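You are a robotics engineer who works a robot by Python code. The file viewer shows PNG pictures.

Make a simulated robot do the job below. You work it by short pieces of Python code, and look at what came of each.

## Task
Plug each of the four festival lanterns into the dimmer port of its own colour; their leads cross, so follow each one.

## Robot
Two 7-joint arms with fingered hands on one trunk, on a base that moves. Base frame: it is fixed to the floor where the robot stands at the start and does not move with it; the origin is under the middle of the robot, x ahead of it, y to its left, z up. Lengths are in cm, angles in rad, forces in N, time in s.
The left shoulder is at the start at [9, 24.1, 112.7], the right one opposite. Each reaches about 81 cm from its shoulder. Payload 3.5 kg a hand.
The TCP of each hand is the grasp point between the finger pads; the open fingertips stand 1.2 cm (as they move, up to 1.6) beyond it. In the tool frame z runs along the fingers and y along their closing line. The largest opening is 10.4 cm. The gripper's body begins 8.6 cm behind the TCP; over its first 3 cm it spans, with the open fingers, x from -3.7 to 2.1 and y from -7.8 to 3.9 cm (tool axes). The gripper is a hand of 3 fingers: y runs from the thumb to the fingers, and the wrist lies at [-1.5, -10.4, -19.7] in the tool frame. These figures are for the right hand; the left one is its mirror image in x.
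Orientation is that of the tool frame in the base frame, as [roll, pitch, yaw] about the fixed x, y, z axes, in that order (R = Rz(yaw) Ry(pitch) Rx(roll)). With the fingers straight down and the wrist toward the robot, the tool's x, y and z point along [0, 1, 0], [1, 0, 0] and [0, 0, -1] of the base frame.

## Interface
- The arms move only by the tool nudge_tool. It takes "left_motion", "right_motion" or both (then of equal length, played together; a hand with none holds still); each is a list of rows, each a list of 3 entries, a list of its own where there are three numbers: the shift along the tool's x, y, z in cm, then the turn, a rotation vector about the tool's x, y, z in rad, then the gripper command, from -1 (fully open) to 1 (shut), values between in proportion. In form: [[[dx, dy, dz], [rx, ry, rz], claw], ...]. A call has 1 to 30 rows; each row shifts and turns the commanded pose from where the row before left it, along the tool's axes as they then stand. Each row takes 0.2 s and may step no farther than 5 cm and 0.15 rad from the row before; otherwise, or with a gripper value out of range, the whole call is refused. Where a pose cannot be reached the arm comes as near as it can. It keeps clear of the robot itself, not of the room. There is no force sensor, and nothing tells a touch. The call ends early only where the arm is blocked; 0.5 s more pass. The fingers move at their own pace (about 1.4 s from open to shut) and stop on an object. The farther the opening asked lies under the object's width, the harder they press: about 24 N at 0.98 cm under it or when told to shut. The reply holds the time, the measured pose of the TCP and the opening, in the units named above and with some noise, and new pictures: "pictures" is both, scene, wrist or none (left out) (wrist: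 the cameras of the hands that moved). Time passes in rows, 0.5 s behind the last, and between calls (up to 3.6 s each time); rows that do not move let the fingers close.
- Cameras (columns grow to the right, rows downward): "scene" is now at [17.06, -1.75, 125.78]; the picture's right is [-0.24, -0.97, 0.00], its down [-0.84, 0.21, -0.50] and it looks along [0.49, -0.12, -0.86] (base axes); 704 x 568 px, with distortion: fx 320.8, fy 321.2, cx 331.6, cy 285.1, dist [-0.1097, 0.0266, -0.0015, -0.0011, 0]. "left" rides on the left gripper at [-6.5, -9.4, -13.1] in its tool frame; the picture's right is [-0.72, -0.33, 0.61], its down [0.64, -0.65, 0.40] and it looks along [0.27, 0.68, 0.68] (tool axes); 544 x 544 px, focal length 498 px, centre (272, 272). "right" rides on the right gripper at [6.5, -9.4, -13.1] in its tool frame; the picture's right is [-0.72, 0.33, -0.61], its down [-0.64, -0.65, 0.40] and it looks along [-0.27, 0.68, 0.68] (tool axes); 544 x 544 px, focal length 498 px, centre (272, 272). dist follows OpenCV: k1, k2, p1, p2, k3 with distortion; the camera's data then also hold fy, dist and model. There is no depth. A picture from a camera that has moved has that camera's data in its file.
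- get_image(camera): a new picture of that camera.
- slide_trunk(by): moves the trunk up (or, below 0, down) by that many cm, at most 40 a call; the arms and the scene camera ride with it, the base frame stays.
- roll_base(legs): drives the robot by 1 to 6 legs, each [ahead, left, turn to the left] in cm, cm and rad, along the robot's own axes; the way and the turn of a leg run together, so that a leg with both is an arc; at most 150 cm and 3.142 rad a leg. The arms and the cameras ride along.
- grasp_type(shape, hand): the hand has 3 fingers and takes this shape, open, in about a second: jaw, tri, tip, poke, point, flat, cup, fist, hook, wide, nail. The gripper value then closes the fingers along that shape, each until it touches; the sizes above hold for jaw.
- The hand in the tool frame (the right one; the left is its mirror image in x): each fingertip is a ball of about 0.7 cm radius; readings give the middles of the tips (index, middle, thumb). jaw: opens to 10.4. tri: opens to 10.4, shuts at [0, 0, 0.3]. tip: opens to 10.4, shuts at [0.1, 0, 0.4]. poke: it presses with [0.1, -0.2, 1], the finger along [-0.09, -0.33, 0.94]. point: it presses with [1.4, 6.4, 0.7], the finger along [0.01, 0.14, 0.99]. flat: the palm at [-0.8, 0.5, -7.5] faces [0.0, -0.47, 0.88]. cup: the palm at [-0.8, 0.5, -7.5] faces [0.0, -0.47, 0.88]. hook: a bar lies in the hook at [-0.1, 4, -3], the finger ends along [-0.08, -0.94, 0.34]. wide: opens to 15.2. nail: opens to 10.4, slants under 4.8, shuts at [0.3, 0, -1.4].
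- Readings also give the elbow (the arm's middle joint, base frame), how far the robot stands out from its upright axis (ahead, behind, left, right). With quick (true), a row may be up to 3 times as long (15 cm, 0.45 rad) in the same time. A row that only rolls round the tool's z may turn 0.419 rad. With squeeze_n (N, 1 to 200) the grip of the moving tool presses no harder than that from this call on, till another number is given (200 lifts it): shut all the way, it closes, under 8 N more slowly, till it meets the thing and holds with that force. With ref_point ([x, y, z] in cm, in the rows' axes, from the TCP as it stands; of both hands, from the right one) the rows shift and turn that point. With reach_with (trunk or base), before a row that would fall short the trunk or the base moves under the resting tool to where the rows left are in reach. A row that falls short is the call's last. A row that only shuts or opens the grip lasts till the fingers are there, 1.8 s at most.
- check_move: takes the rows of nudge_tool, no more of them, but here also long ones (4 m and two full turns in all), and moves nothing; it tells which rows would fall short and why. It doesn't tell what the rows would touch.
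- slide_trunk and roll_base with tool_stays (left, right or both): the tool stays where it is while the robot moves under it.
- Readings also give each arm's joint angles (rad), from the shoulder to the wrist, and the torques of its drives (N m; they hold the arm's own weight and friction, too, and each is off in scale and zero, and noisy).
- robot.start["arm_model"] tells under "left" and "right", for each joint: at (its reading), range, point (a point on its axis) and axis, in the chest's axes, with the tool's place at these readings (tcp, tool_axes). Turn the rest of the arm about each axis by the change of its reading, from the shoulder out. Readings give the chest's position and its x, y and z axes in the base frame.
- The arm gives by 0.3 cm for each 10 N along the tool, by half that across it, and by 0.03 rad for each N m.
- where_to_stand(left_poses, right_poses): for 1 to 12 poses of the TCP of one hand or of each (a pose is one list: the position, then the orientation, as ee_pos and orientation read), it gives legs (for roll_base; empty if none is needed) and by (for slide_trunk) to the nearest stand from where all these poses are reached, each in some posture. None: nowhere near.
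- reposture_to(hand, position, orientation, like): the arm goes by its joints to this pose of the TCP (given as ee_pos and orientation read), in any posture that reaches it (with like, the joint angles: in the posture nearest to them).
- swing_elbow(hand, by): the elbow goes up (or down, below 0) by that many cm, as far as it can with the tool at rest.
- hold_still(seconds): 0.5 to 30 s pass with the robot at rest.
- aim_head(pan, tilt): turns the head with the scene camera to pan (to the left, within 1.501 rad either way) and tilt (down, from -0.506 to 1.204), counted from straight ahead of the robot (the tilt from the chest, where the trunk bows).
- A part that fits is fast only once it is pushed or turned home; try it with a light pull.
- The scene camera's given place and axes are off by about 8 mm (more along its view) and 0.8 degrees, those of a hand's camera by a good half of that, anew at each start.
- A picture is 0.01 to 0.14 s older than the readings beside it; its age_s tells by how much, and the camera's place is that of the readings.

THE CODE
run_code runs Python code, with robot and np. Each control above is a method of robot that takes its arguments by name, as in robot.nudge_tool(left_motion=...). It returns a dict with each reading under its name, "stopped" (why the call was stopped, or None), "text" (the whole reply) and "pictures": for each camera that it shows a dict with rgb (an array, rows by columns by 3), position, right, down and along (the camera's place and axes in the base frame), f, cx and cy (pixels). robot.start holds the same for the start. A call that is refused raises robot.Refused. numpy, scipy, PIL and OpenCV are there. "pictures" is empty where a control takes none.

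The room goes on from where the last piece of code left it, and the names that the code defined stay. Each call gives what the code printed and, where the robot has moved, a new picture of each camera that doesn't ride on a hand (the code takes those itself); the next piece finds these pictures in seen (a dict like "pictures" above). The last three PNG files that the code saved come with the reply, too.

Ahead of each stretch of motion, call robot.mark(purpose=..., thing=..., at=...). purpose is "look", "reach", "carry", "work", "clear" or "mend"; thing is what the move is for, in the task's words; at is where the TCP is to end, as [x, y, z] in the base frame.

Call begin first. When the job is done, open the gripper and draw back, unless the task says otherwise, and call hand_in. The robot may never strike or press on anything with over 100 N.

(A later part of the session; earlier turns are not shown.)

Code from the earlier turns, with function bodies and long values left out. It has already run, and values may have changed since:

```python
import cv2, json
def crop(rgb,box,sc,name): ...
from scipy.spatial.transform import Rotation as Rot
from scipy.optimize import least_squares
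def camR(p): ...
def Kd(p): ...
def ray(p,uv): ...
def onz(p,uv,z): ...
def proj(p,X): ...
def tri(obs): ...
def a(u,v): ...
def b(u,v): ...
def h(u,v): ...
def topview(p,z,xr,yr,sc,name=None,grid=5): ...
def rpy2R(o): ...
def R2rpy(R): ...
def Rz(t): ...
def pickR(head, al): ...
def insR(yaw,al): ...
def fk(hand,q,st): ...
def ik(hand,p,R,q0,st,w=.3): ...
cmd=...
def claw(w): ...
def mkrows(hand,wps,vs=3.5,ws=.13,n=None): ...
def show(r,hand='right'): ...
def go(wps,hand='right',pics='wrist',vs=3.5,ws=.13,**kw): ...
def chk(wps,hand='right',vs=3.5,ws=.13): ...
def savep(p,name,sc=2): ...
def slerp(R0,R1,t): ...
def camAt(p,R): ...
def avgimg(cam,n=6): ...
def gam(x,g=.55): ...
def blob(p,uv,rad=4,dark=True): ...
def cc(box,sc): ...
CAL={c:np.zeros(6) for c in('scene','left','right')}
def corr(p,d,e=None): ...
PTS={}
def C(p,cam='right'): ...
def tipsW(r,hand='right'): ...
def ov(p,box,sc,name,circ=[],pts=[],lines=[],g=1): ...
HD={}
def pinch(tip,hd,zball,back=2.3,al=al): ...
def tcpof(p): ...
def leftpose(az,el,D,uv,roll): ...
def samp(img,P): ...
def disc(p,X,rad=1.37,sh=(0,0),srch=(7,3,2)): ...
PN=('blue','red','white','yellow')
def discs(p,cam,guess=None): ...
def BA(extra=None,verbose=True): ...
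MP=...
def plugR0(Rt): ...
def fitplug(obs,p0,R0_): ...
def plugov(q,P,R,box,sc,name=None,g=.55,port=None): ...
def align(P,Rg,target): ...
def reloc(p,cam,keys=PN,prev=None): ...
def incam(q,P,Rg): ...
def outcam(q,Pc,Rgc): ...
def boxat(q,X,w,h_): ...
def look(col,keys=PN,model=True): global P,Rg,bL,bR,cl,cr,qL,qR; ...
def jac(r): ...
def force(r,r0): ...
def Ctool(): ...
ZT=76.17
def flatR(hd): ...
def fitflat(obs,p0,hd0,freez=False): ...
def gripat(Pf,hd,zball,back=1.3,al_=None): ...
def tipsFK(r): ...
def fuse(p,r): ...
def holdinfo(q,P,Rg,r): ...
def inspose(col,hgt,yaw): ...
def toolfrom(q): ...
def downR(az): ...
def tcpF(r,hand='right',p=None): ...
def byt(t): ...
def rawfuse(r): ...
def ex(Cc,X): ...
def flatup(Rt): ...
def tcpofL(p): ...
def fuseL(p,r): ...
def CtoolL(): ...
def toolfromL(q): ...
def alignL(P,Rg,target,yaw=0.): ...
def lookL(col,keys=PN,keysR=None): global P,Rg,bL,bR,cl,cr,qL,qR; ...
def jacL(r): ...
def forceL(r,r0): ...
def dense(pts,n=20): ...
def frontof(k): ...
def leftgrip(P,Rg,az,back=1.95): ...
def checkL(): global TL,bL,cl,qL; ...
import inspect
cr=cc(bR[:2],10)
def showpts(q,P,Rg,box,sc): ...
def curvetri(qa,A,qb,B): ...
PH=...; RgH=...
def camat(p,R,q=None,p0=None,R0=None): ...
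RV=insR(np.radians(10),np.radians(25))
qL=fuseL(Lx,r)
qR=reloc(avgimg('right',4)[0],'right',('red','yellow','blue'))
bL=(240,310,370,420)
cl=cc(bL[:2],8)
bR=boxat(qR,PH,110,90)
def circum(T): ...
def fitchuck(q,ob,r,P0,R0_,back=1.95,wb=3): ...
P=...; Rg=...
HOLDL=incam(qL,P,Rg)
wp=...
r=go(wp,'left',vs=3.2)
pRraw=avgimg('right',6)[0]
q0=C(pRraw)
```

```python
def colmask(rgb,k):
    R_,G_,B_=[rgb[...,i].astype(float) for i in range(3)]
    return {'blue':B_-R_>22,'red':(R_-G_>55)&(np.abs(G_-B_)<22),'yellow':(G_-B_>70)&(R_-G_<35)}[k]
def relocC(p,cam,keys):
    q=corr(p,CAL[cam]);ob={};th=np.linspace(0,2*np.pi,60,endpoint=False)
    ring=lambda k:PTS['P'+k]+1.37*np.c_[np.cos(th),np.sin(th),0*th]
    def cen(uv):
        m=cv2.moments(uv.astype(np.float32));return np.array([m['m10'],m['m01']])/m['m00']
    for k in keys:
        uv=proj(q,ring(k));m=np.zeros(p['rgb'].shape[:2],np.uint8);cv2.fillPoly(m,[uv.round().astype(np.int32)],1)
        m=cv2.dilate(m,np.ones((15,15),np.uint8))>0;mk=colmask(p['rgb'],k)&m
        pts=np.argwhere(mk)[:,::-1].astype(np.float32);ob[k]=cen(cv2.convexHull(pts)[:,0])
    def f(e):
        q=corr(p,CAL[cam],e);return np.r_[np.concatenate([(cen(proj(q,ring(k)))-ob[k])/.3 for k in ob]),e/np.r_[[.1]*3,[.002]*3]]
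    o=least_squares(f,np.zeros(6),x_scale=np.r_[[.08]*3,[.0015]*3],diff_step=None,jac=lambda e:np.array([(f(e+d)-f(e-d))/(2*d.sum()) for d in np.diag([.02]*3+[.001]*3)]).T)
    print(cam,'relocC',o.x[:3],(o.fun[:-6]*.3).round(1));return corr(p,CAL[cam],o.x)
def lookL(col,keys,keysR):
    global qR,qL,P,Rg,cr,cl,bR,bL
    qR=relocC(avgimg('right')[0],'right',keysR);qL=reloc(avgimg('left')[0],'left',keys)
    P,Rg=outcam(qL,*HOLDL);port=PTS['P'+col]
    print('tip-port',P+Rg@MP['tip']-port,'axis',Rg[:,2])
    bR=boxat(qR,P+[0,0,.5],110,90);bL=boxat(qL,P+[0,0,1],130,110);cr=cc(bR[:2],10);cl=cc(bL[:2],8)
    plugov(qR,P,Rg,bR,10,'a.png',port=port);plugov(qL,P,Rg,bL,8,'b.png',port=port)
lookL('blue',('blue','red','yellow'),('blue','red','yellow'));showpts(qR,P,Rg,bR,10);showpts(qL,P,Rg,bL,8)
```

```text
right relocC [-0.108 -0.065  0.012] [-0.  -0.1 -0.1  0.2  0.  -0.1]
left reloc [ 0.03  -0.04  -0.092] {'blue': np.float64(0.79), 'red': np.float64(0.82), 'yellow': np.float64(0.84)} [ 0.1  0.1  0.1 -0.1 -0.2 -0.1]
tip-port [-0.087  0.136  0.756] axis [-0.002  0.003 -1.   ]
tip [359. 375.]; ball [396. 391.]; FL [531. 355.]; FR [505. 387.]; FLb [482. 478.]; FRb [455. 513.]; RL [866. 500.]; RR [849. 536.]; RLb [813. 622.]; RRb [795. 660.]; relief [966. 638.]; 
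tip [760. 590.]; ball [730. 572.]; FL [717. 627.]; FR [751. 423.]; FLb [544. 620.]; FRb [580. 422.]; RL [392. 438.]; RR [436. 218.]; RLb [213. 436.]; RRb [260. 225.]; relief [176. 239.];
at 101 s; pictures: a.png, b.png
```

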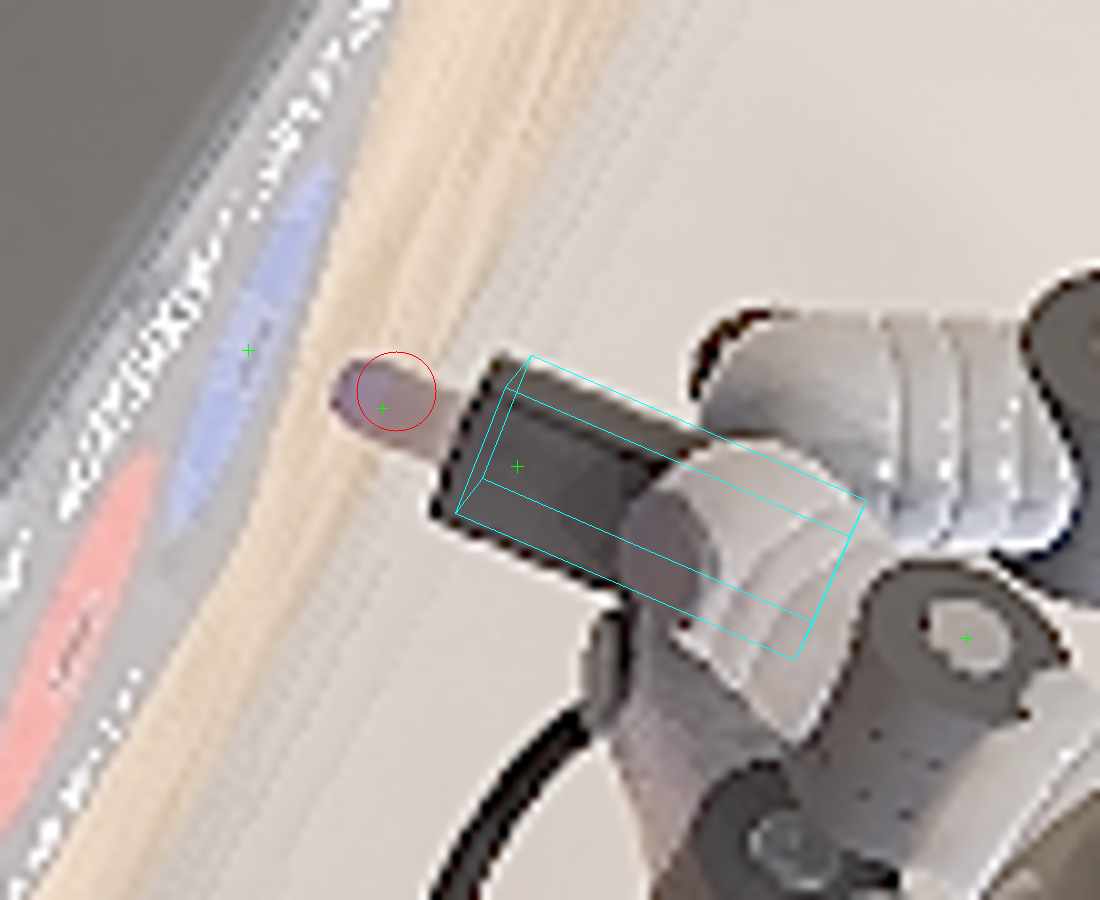

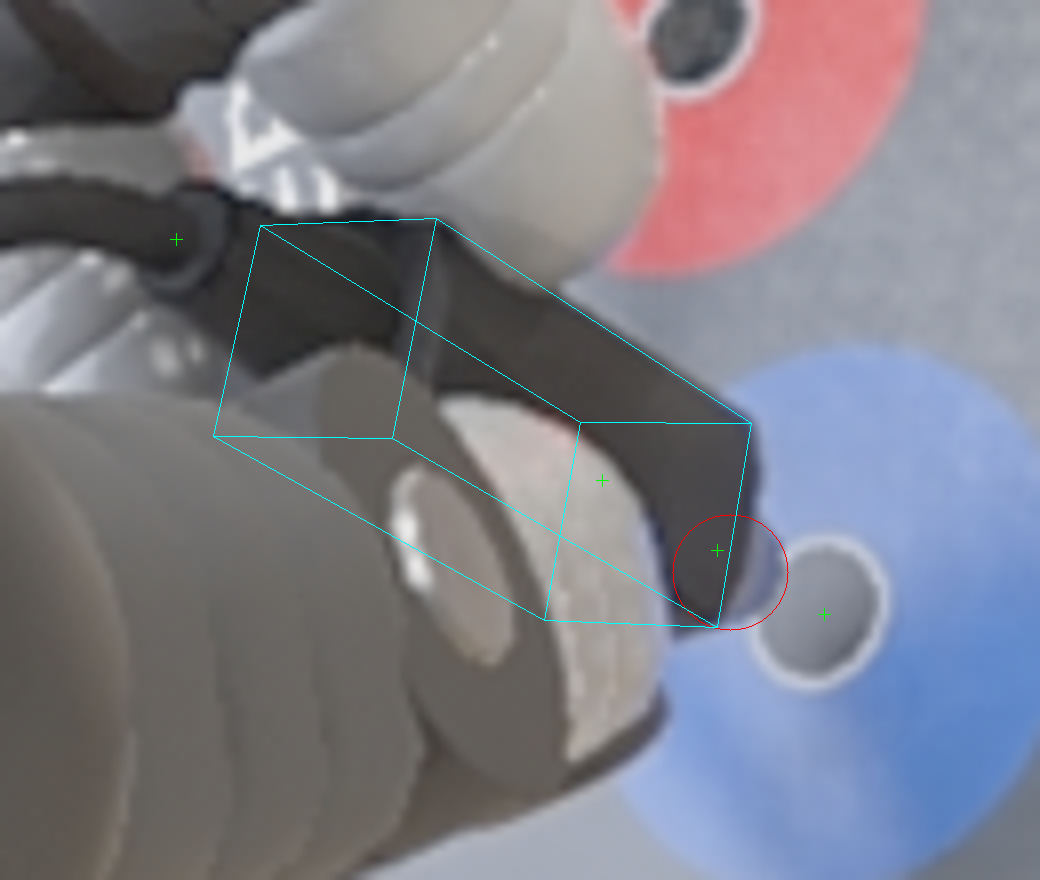

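```python
P,Rg=fitplug([(qR,{'ball':cr(372,398),'FL':cr(500,354),'FRb':cr(430,514),'FR':cr(480,388)}),(qL,{'relief':cl(178,237),'RR':cl(436,220),'FR':cl(750,423),'FL':cl(718,630),'ball':cl(728,570)})],P,Rg)
port=PTS['Pblue'];print(P+Rg@MP['tip']-port,Rg[:,2]);HOLDL=incam(qL,P,Rg)
p1,R1=alignL(P,Rg,port+[0,0,.15]);print(p1-cmd['left'][0],Rot.from_matrix(R1@cmd['left'][1].T).as_rotvec())
```

```text
res [-0.1 -0.2  0.6  0.7 -0.1  0.3 -0.   0.4  0.1  0.2  0.1 -0.1  0.2  0.2 -0.2 -0.4  0.4  0.3]
[-0.012  0.079  0.614] [-0.009  0.009 -1.   ]
[-0.018 -0.048 -0.466] [-0.009 -0.009  0.   ]
at 101 s; pictures: none, as the robot has not moved
```

```python
robot.mark(purpose='work',thing='blue lantern plug into the blue port',at=list(p1+[0,0,-1.1]))
r=go([(p1,R1,None,2)],'left');rrefL=r;c0=p1.copy()
lookL('blue',('blue','red','yellow'),('blue','red','yellow'))
```

```text
t 101.7 stopped None pos [47.69 17.16 83.71] err [-0.057 -0.001  0.175] rot err [ 0.001  0.002 -0.001]
 w 0.2 tips [[-1.05, 0.95, 0.46], [0.88, 0.75, 0.29], [-0.04, -0.8, 0.23]] elbow [23.84, 47.62, 101.4] chest [6.96, -0.1, 113.11]
 q [1.023, 0.977, -0.979, 1.944, 1.463, -0.983, -0.365] tau [8.44, 3.71, 5.41, 1.92, 0.39, 0.38, 0.07]
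right relocC [-0.076 -0.037  0.013] [-0.9 -0.7  0.4  0.5  0.3  0.1]
left reloc [-0.015  0.071 -0.03 ] {'blue': np.float64(0.82), 'red': np.float64(0.72), 'yellow': np.float64(0.82)} [ 0.1  0.1  0.  -0.1 -0.1  0. ]
tip-port [ 0.041 -0.016  0.284] axis [-0.002 -0.003 -1.   ]
at 102 s; pictures: scene, a.png, b.png
```

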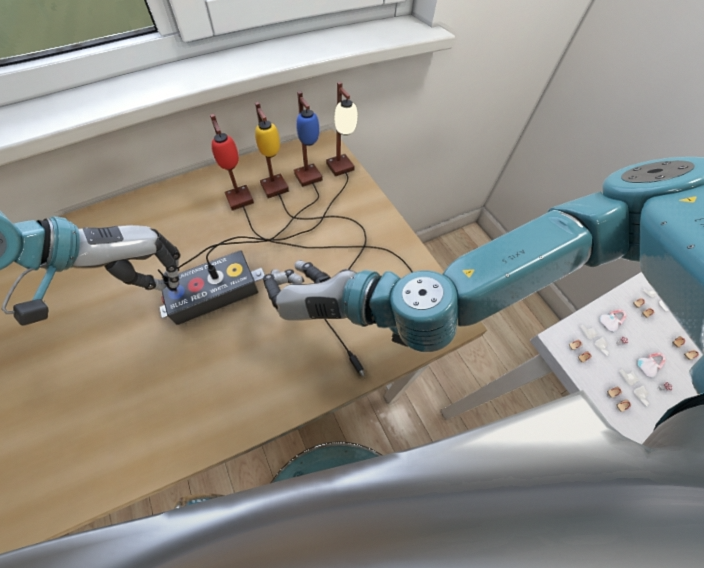

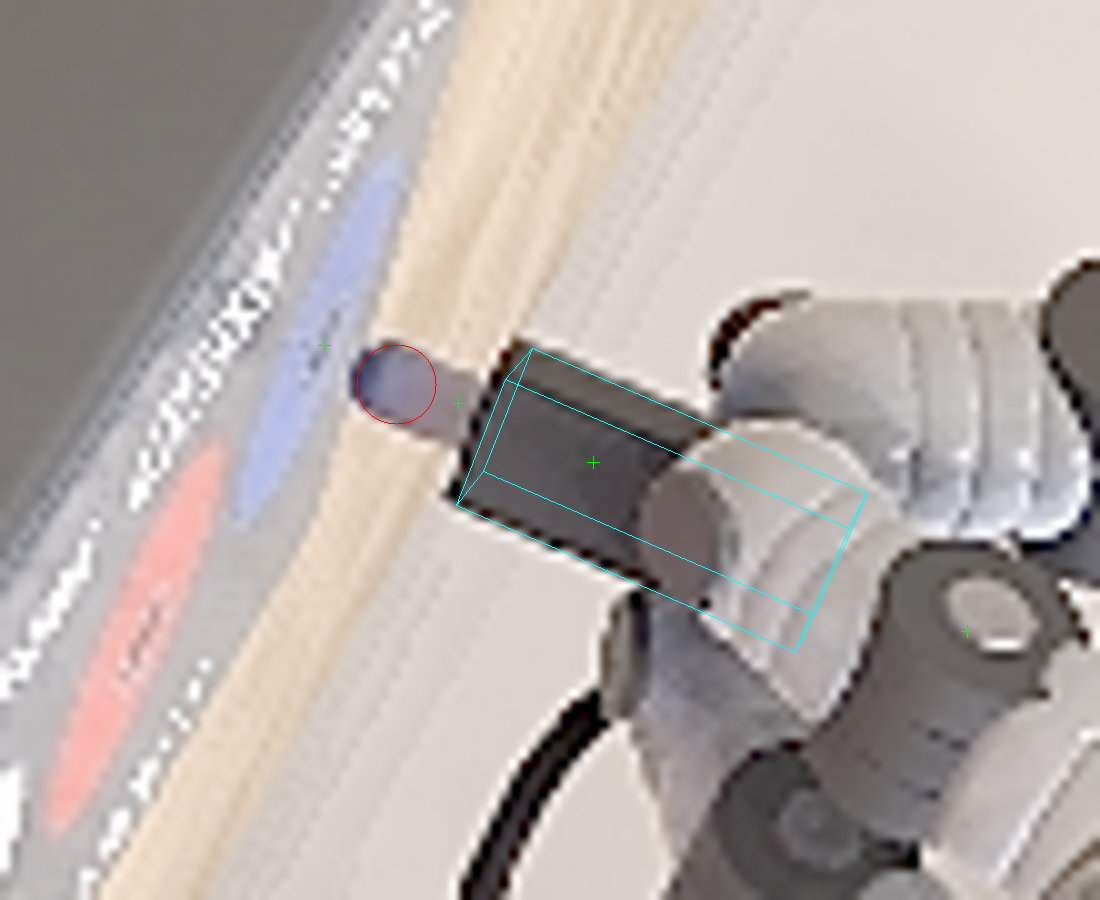

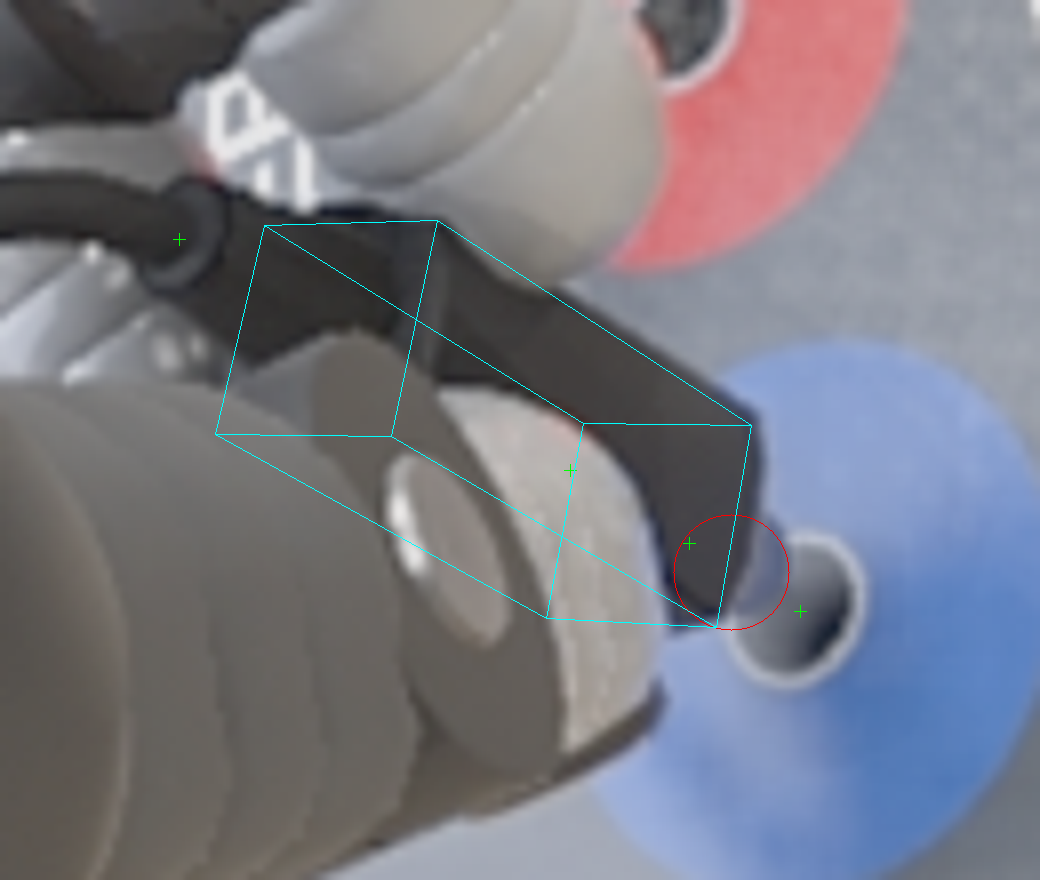

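```python
P,Rg=fitplug([(qR,{'ball':cr(388,382),'FL':cr(517,340),'FRb':cr(445,502),'FR':cr(497,373)}),(qL,{'relief':cl(180,235),'RR':cl(437,216),'FR':cl(753,413),'FL':cl(718,620),'ball':cl(730,562)})],P,Rg)
e=P+Rg@MP['tip']-port;print(e,Rg[:,2]);HOLDL=incam(qL,P,Rg)
c0=c0-[e[0],e[1],0]
r=go([(c0+[0,0,-.45],None,None,1),(c0+[-.05,.04,-1.1],None,None,2)],'left');print('F',forceL(r,rrefL))
lookL('blue',('blue','red','yellow'),('red','yellow'))
```

```text
res [-0.1  0.3  0.5  1.   0.2  0.5 -0.   0.8 -0.   0.1  0.1 -0.   0.2  0.5  0.2 -0.2  0.7  0.1]
[ 0.043 -0.08   0.236] [-0.009 -0.008 -1.   ]
t 102.6 stopped None pos [47.63 17.32 83.07] err [-0.024  0.039  0.635] rot err [-0.002 -0.003  0.001]
 w 0.14 tips [[-0.83, 0.96, 0.47], [0.96, 0.71, 0.33], [-0.04, -0.8, 0.23]] elbow [23.69, 47.94, 100.85] chest [6.87, 0.09, 113.16]
 q [1.004, 0.976, -0.983, 1.937, 1.452, -0.963, -0.38] tau [5.35, 4.74, 2.62, 1.3, 0.0, -0.18, -0.01]
F [ 1.766 -1.186  6.397]
right relocC [-0.108 -0.044 -0.01 ] [-0.1 -0.   0.   0. ]
left reloc [ 0.088 -0.07   0.045] {'blue': np.float64(0.75), 'red': np.float64(0.75), 'yellow': np.float64(0.82)} [ 0.  -0.1  0.1 -0.  -0.1  0.1]
tip-port [ 0.001 -0.072 -0.506] axis [-0.004 -0.008 -1.   ]
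at 103 s; pictures: scene, a.png, b.png
```

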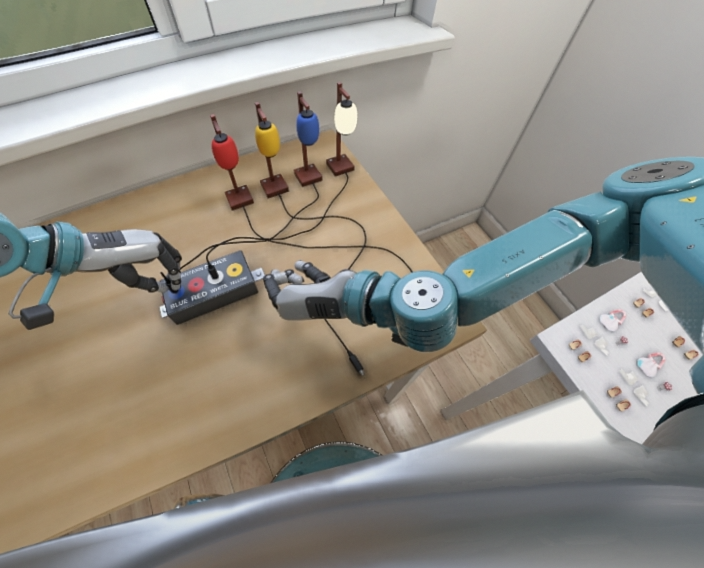

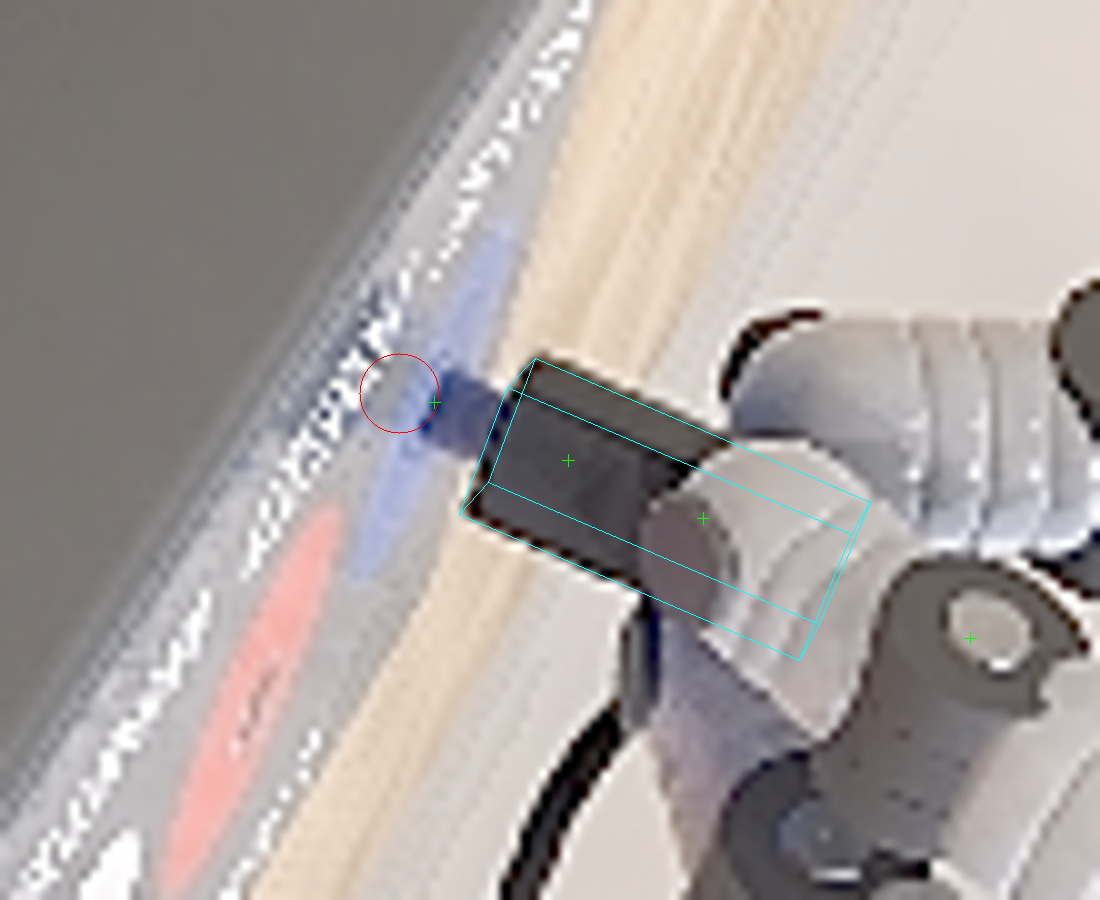

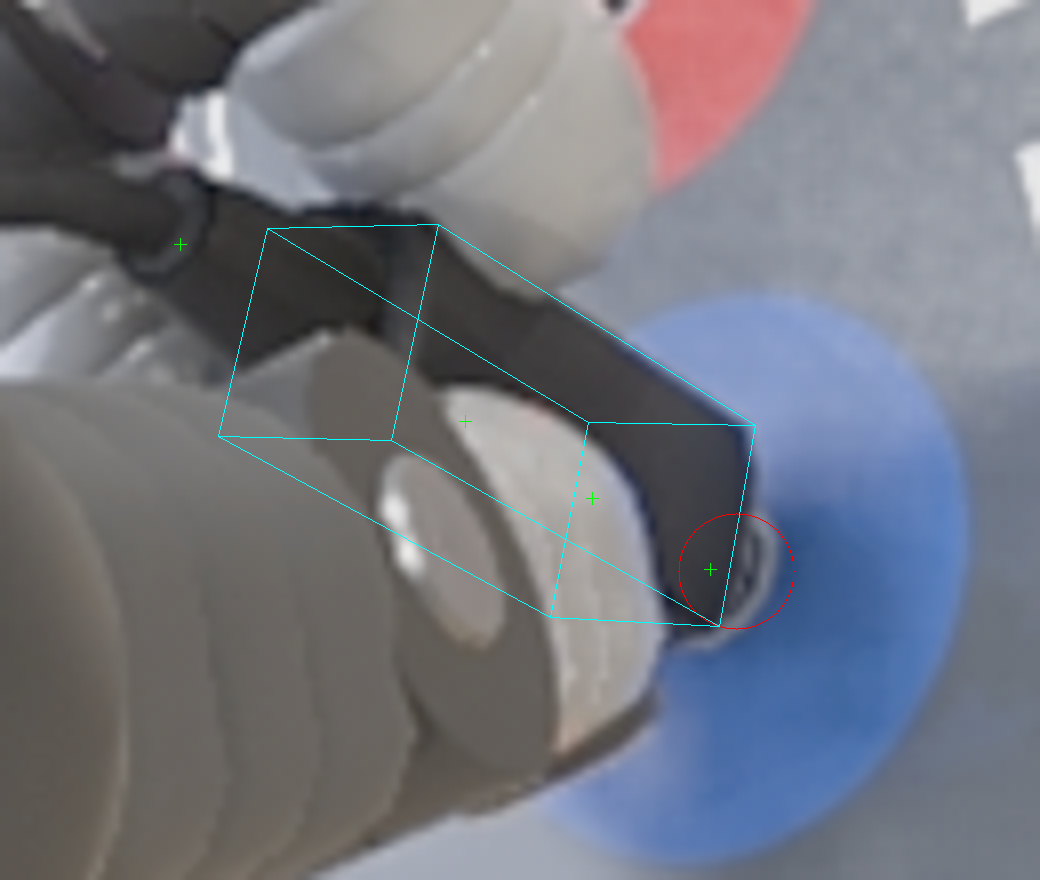

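```python
r=go([(c0+[-.07,.08,-2.0],None,None,3)],'left');print('F',forceL(r,rrefL))
lookL('blue',('blue','red','yellow'),('red','yellow'))
```

```text
t 103.7 stopped None pos [47.71 17.3  82.32] err [ 0.076 -0.021  0.785] rot err [-0.004 -0.004  0.003]
 w 0.19 tips [[-0.83, 0.96, 0.47], [1.04, 0.69, 0.3], [-0.04, -0.8, 0.23]] elbow [23.52, 47.56, 100.59] chest [6.82, 0.09, 113.16]
 q [0.991, 0.972, -0.986, 1.927, 1.447, -0.949, -0.391] tau [3.42, 4.54, 0.75, 0.64, -0.38, -0.62, -0.09]
F [ 1.346 -0.227 11.836]
right relocC [-0.099 -0.063  0.022] [-0.1  0.1  0.  -0.1]
left reloc [-0.035  0.038 -0.081] {'blue': np.float64(0.69), 'red': np.float64(0.69), 'yellow': np.float64(0.75)} [ 0.   0.2  0.2 -0.2 -0.2  0. ]
tip-port [ 0.024 -0.069 -1.119] axis [-0.003 -0.01  -1.   ]
at 104 s; pictures: scene, a.png, b.png
```

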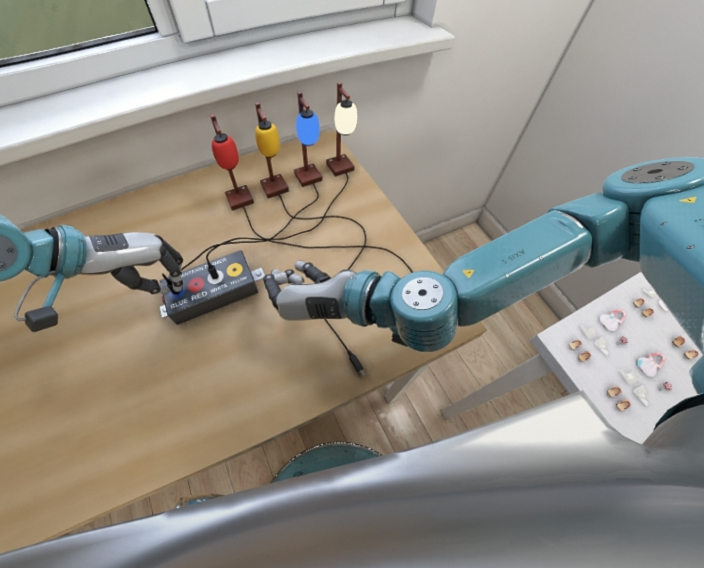

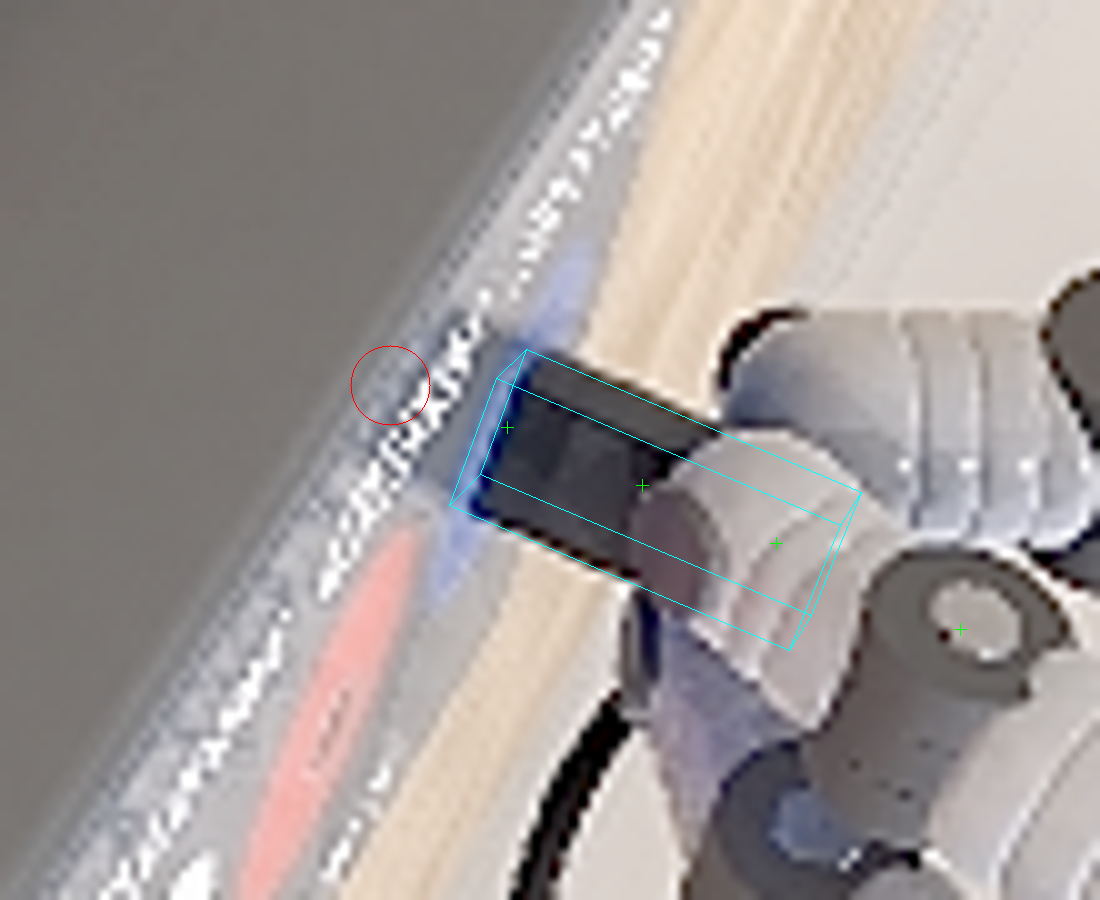

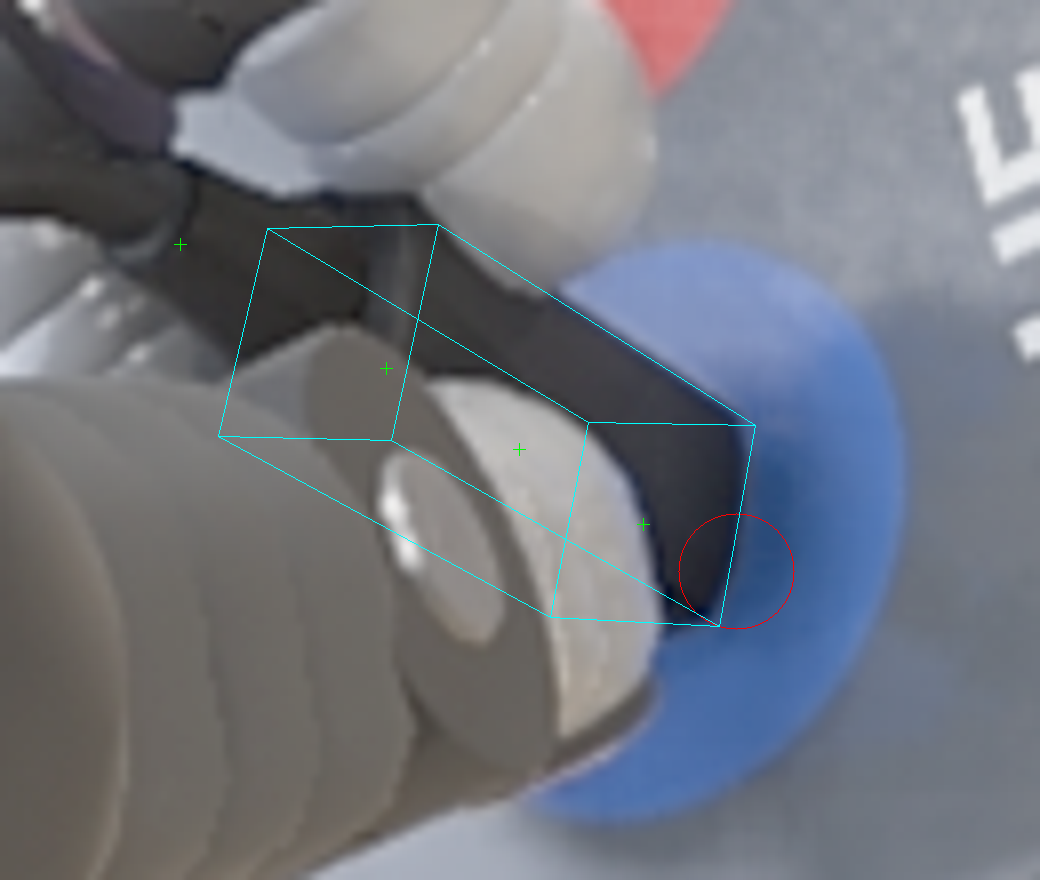

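```python
r=go([(c0+[0,0,-1.25],None,None,2),(c0+[0,-.02,-1.0],None,None,1)],'left');print('F',forceL(r,rrefL))
lookL('blue',('blue','red','yellow'),('red','yellow'))
```

```text
t 104.4 stopped None pos [47.65 17.35 82.51] err [-0.054  0.129 -0.025] rot err [0.005 0.003 0.   ]
 w 0.11 tips [[-0.83, 0.96, 0.47], [1.05, 0.68, 0.35], [-0.04, -0.8, 0.23]] elbow [23.55, 47.65, 100.68] chest [7.06, 0.02, 113.09]
 q [0.998, 0.97, -0.984, 1.932, 1.447, -0.965, -0.38] tau [9.68, 3.46, 5.92, 3.17, 0.87, 0.58, 0.2]
F [ 2.291  0.007 -4.305]
right relocC [ 0.004  0.073 -0.051] [ 0.1 -0.1 -0.1  0.2]
left reloc [ 0.011 -0.027 -0.077] {'blue': np.float64(0.72), 'red': np.float64(0.66), 'yellow': np.float64(0.75)} [ 0.1  0.2  0.  -0.3 -0.2  0. ]
tip-port [-0.019 -0.058 -0.988] axis [-0.011 -0.006 -1.   ]
at 104 s; pictures: scene, a.png, b.png
```

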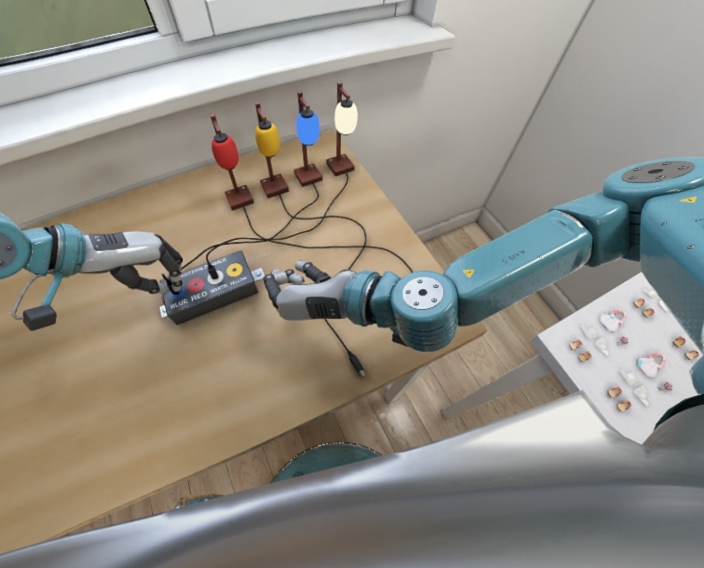

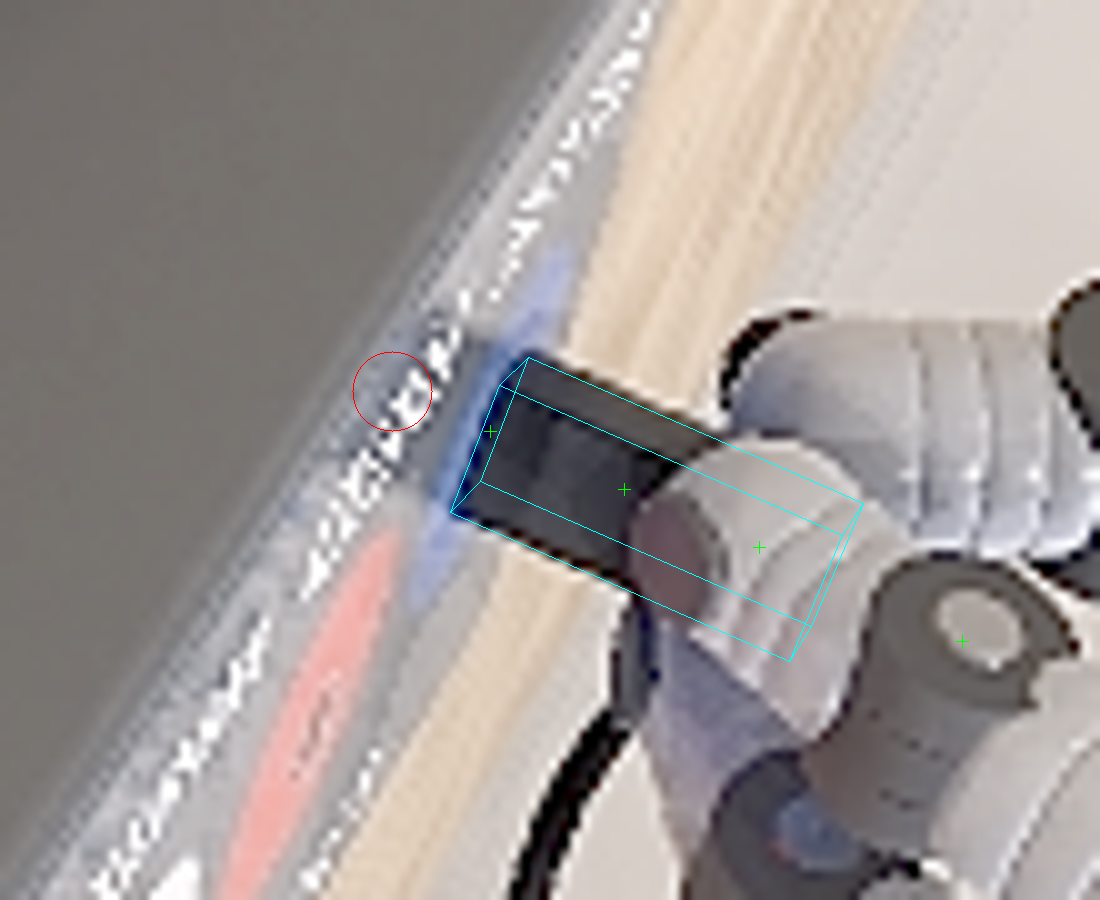

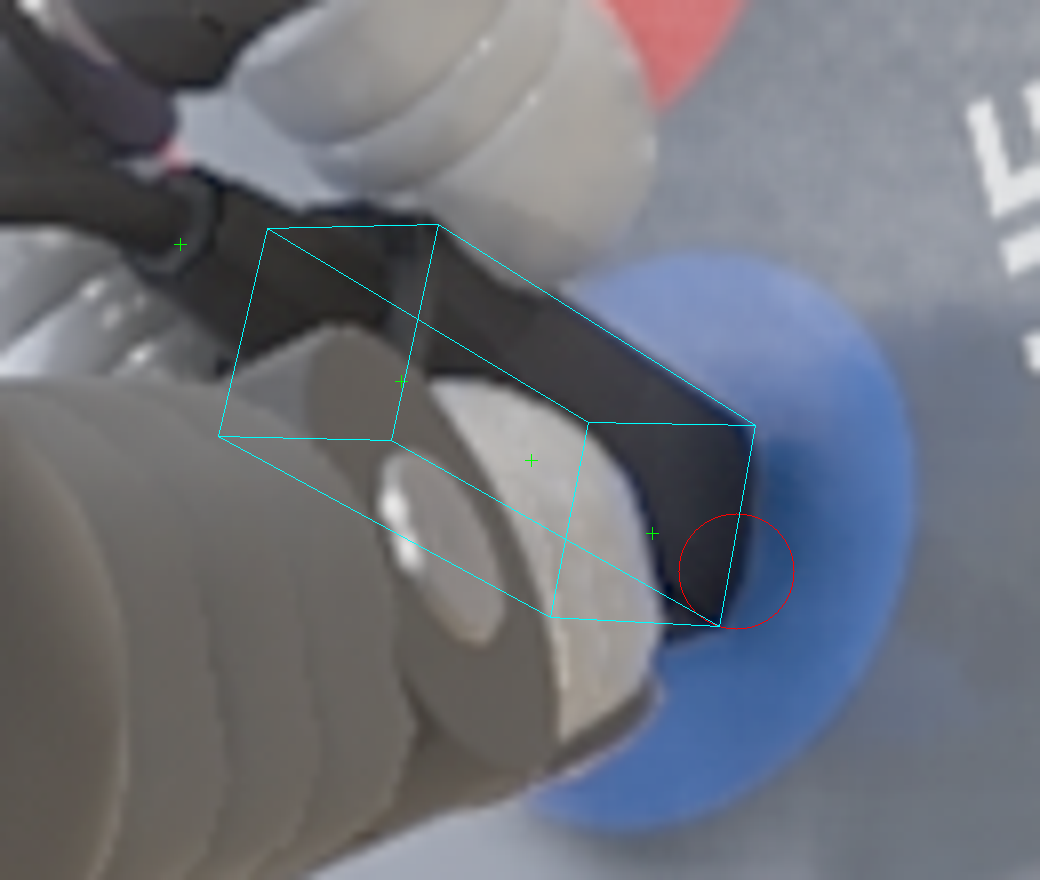

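```python
pS=np.array([46.,15,91.5]);RS=downR(np.radians(-60)) if False else leftgrip(PH,np.diag([1,-1,-1.]),np.radians(-60))[1]
robot.mark(purpose='clear',thing='blue lantern plug',at=list(pS))
r=go([(c0+[0,0,-1.15],None,claw(2.2),1),(c0+[-.1,0,2.6],None,None,2),(pS,RS,claw(1.9),2)],'left')
Lx,_=avgimg('left',4);qL=reloc(Lx,'left',('red','yellow'));savep(Lx,'left.png');pr=avgimg('right',4)[0];qR=relocC(pr,'right',('red','yellow'));savep(pr,'right.png')
S=avgimg('scene',6)[0];crop(gam(S['rgb'],.8),(150,160,430,400),4,'s.png')
```

```text
t 105.9 stopped None pos [46.03 15.13 91.76] err [0.03 0.13 0.26] rot err [ 0.001 -0.003  0.   ]
 w 1.94 tips [[-0.9, 1.69, 0.4], [0.78, 1.67, 0.43], [0.06, -1.78, 0.26]] elbow [26.48, 47.34, 104.07] chest [7.03, 0.01, 113.11]
 q [1.23, 0.942, -0.972, 2.135, 1.367, -1.211, 0.028] tau [8.49, 2.29, 5.28, 0.87, 0.3, 0.49, 0.03]
left reloc [ 0.029  0.024 -0.03 ] {'red': np.float64(0.98), 'yellow': np.float64(1.0)} [ 0.1  0.  -0.1 -0. ]
right relocC [0.003 0.082 0.001] [-0.  0.  0.  0.]
at 106 s; pictures: scene, left.png, right.png, s.png
```

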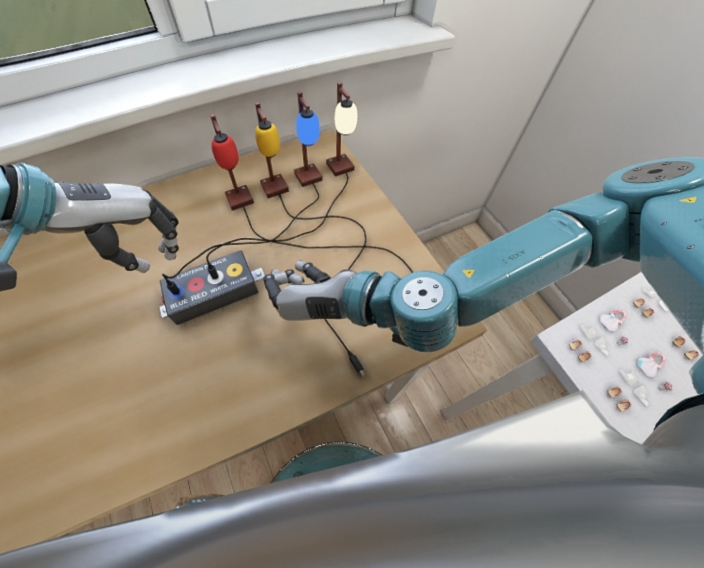

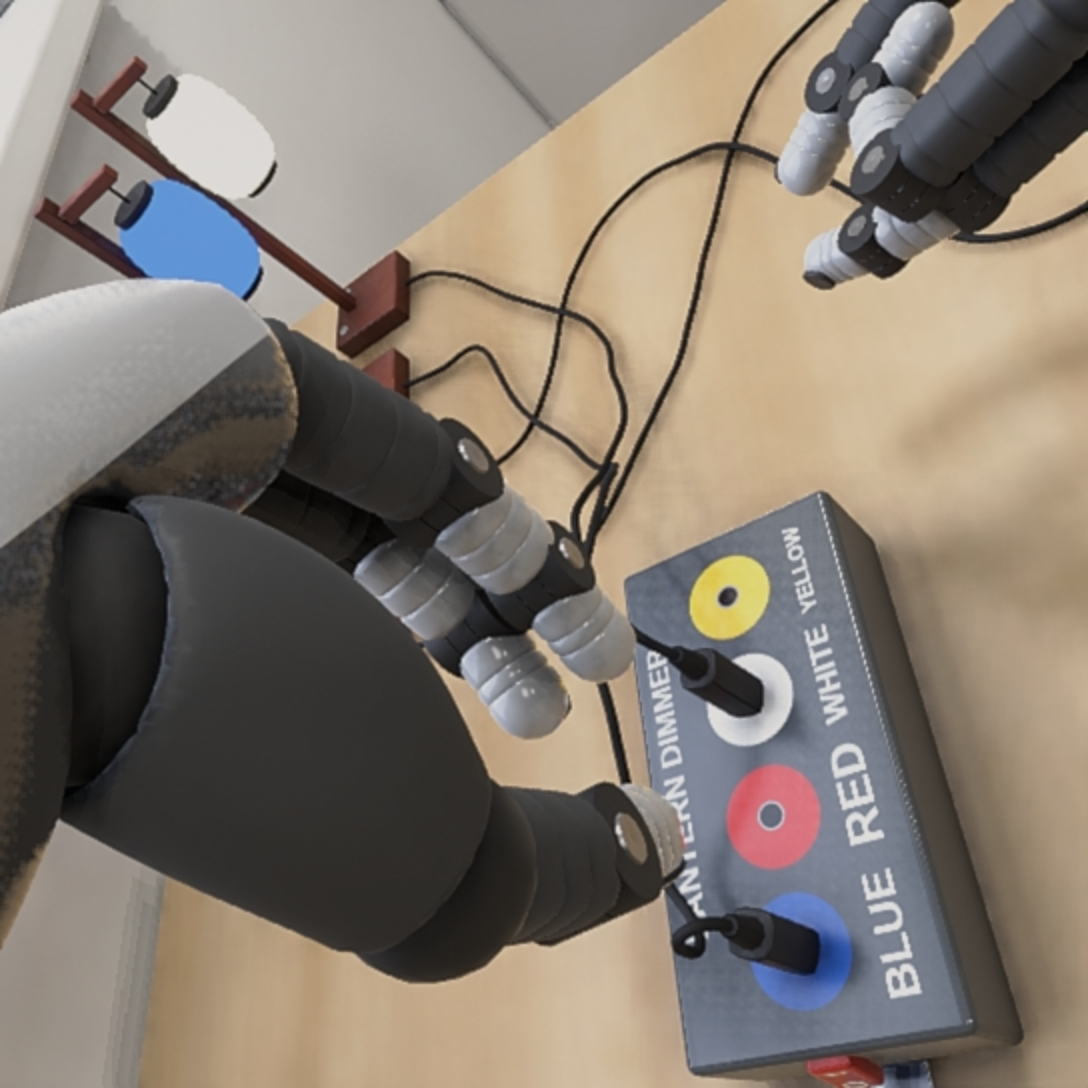

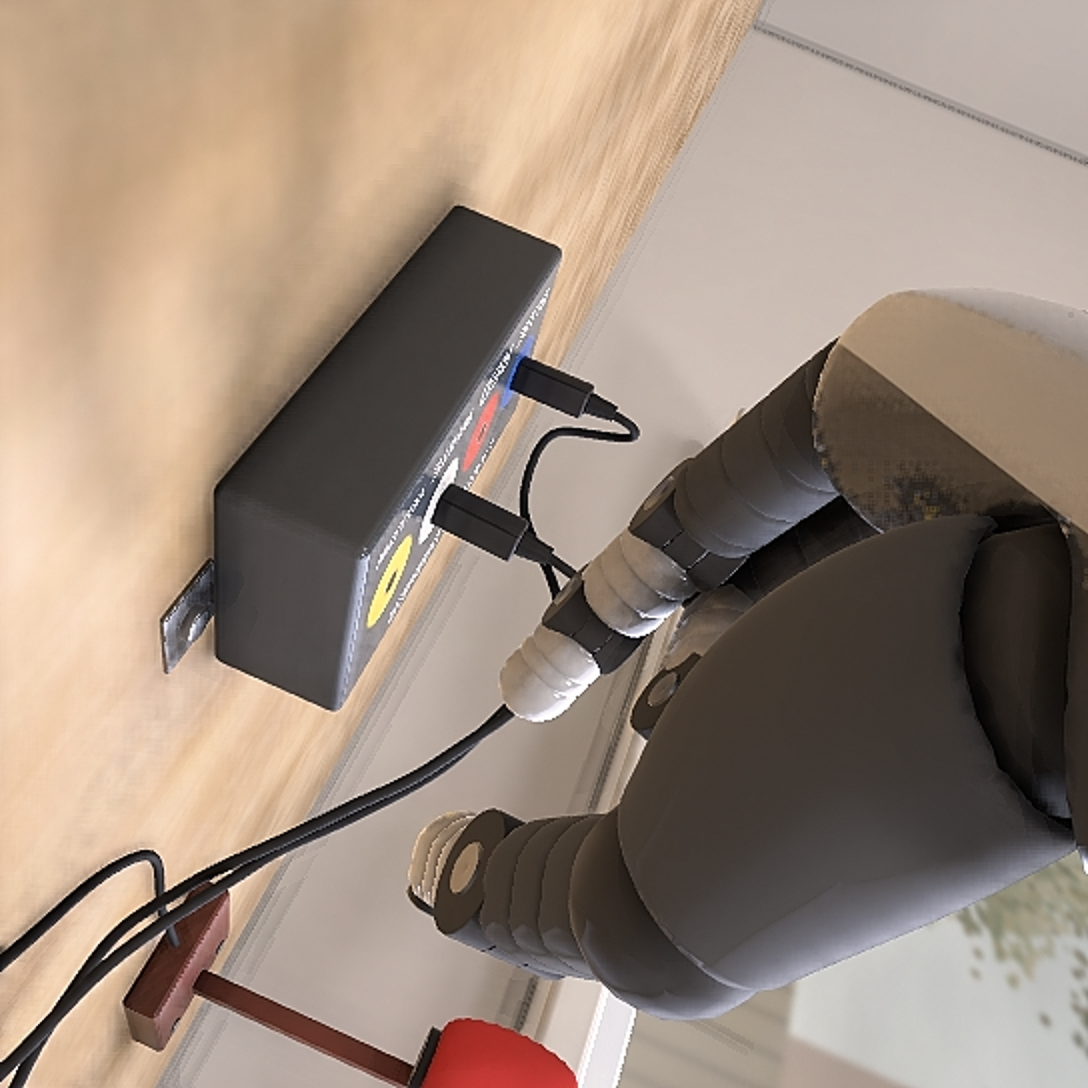

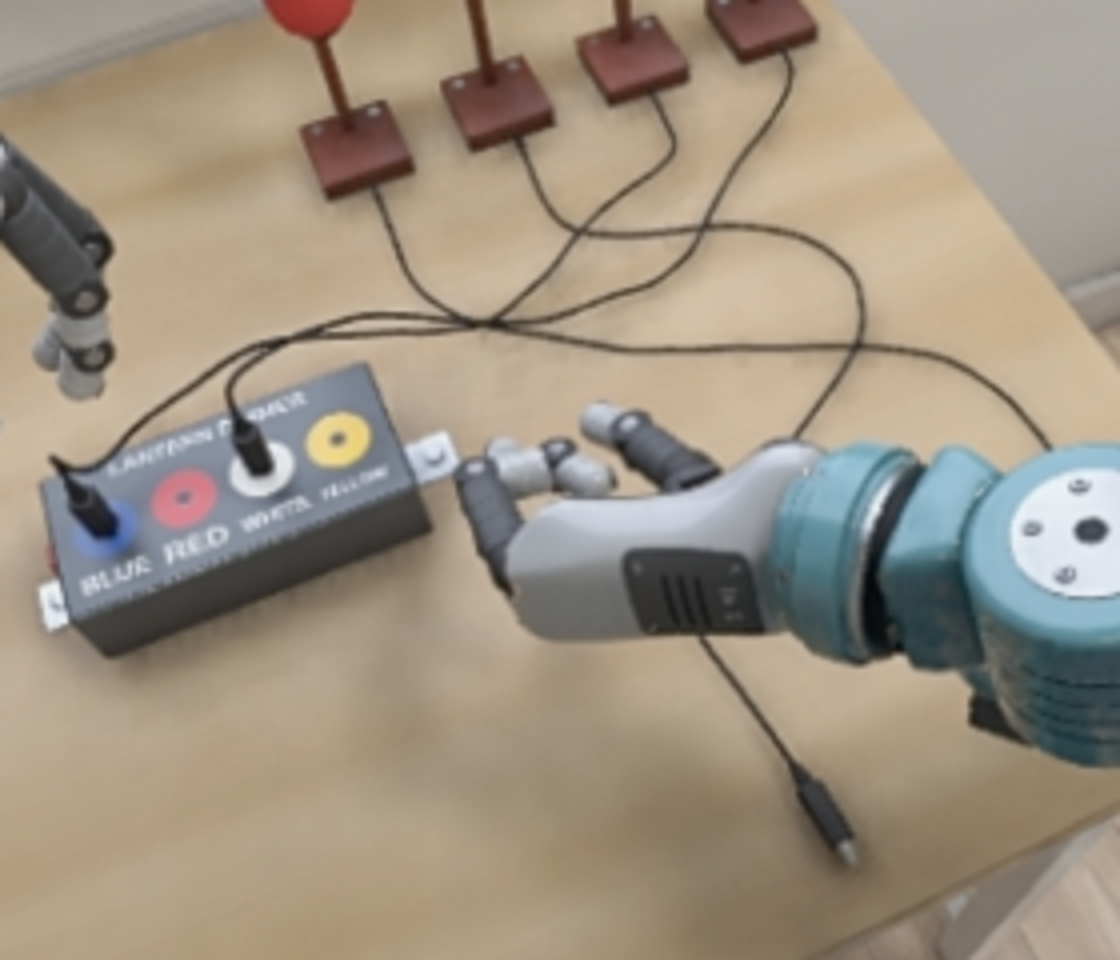

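```python
print(CAL.keys(),[ (j['range']) for j in robot.start['arm_model']['right']['joints']] if 'joints' in robot.start['arm_model']['right'] else robot.start['arm_model']['right'].keys())
qS=corr(S,CAL['scene']) if 'scene' in CAL else S
print(proj(qS,[PTS['P'+k] for k in PN]),[(150+u/4-.5,160+v/4-.5) for u,v in [(183,497),(337,438)]])
HD['yellow']=np.radians(-164.5)
Pf=frontof('yellow');Rf=flatR(HD['yellow']);print(Pf,Rf)
bS=(335,335,385,390);cs=cc(bS[:2],18)
plugov(qS,Pf,Rf,bS,18,'a.png',g=.8)
pg,R0=gripat(Pf,HD['yellow'],ZT+.62,back=.5,al_=0.)
wp=[((38,-5,86.5),slerp(RV,R0,.4),None),(pg+[1.5,0,5],slerp(RV,R0,.9),None),(pg+[0,0,1.2],R0,claw(1.7)),(pg,R0,None)]
chk(wp);print(pg)
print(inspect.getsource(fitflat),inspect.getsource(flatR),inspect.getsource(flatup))
```

```text
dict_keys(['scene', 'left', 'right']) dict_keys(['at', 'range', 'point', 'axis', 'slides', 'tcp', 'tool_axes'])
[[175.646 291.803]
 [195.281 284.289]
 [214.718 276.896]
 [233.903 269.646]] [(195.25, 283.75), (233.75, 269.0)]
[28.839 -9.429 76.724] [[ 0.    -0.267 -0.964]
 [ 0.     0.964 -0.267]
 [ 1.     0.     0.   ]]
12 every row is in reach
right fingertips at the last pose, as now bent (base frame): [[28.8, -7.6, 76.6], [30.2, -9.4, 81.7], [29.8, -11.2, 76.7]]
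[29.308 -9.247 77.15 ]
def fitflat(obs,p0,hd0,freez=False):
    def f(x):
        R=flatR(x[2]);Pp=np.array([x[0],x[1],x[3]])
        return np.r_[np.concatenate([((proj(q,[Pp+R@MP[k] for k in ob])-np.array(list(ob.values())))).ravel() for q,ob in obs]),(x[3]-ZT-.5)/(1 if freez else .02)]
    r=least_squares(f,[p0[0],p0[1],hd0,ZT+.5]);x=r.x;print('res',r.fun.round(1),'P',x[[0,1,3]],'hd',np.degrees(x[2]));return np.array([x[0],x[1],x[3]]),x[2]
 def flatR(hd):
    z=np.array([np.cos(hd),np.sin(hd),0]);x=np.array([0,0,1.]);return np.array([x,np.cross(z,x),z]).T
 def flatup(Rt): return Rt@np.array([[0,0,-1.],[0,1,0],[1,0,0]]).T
at 106 s; pictures: scene, a.png
```

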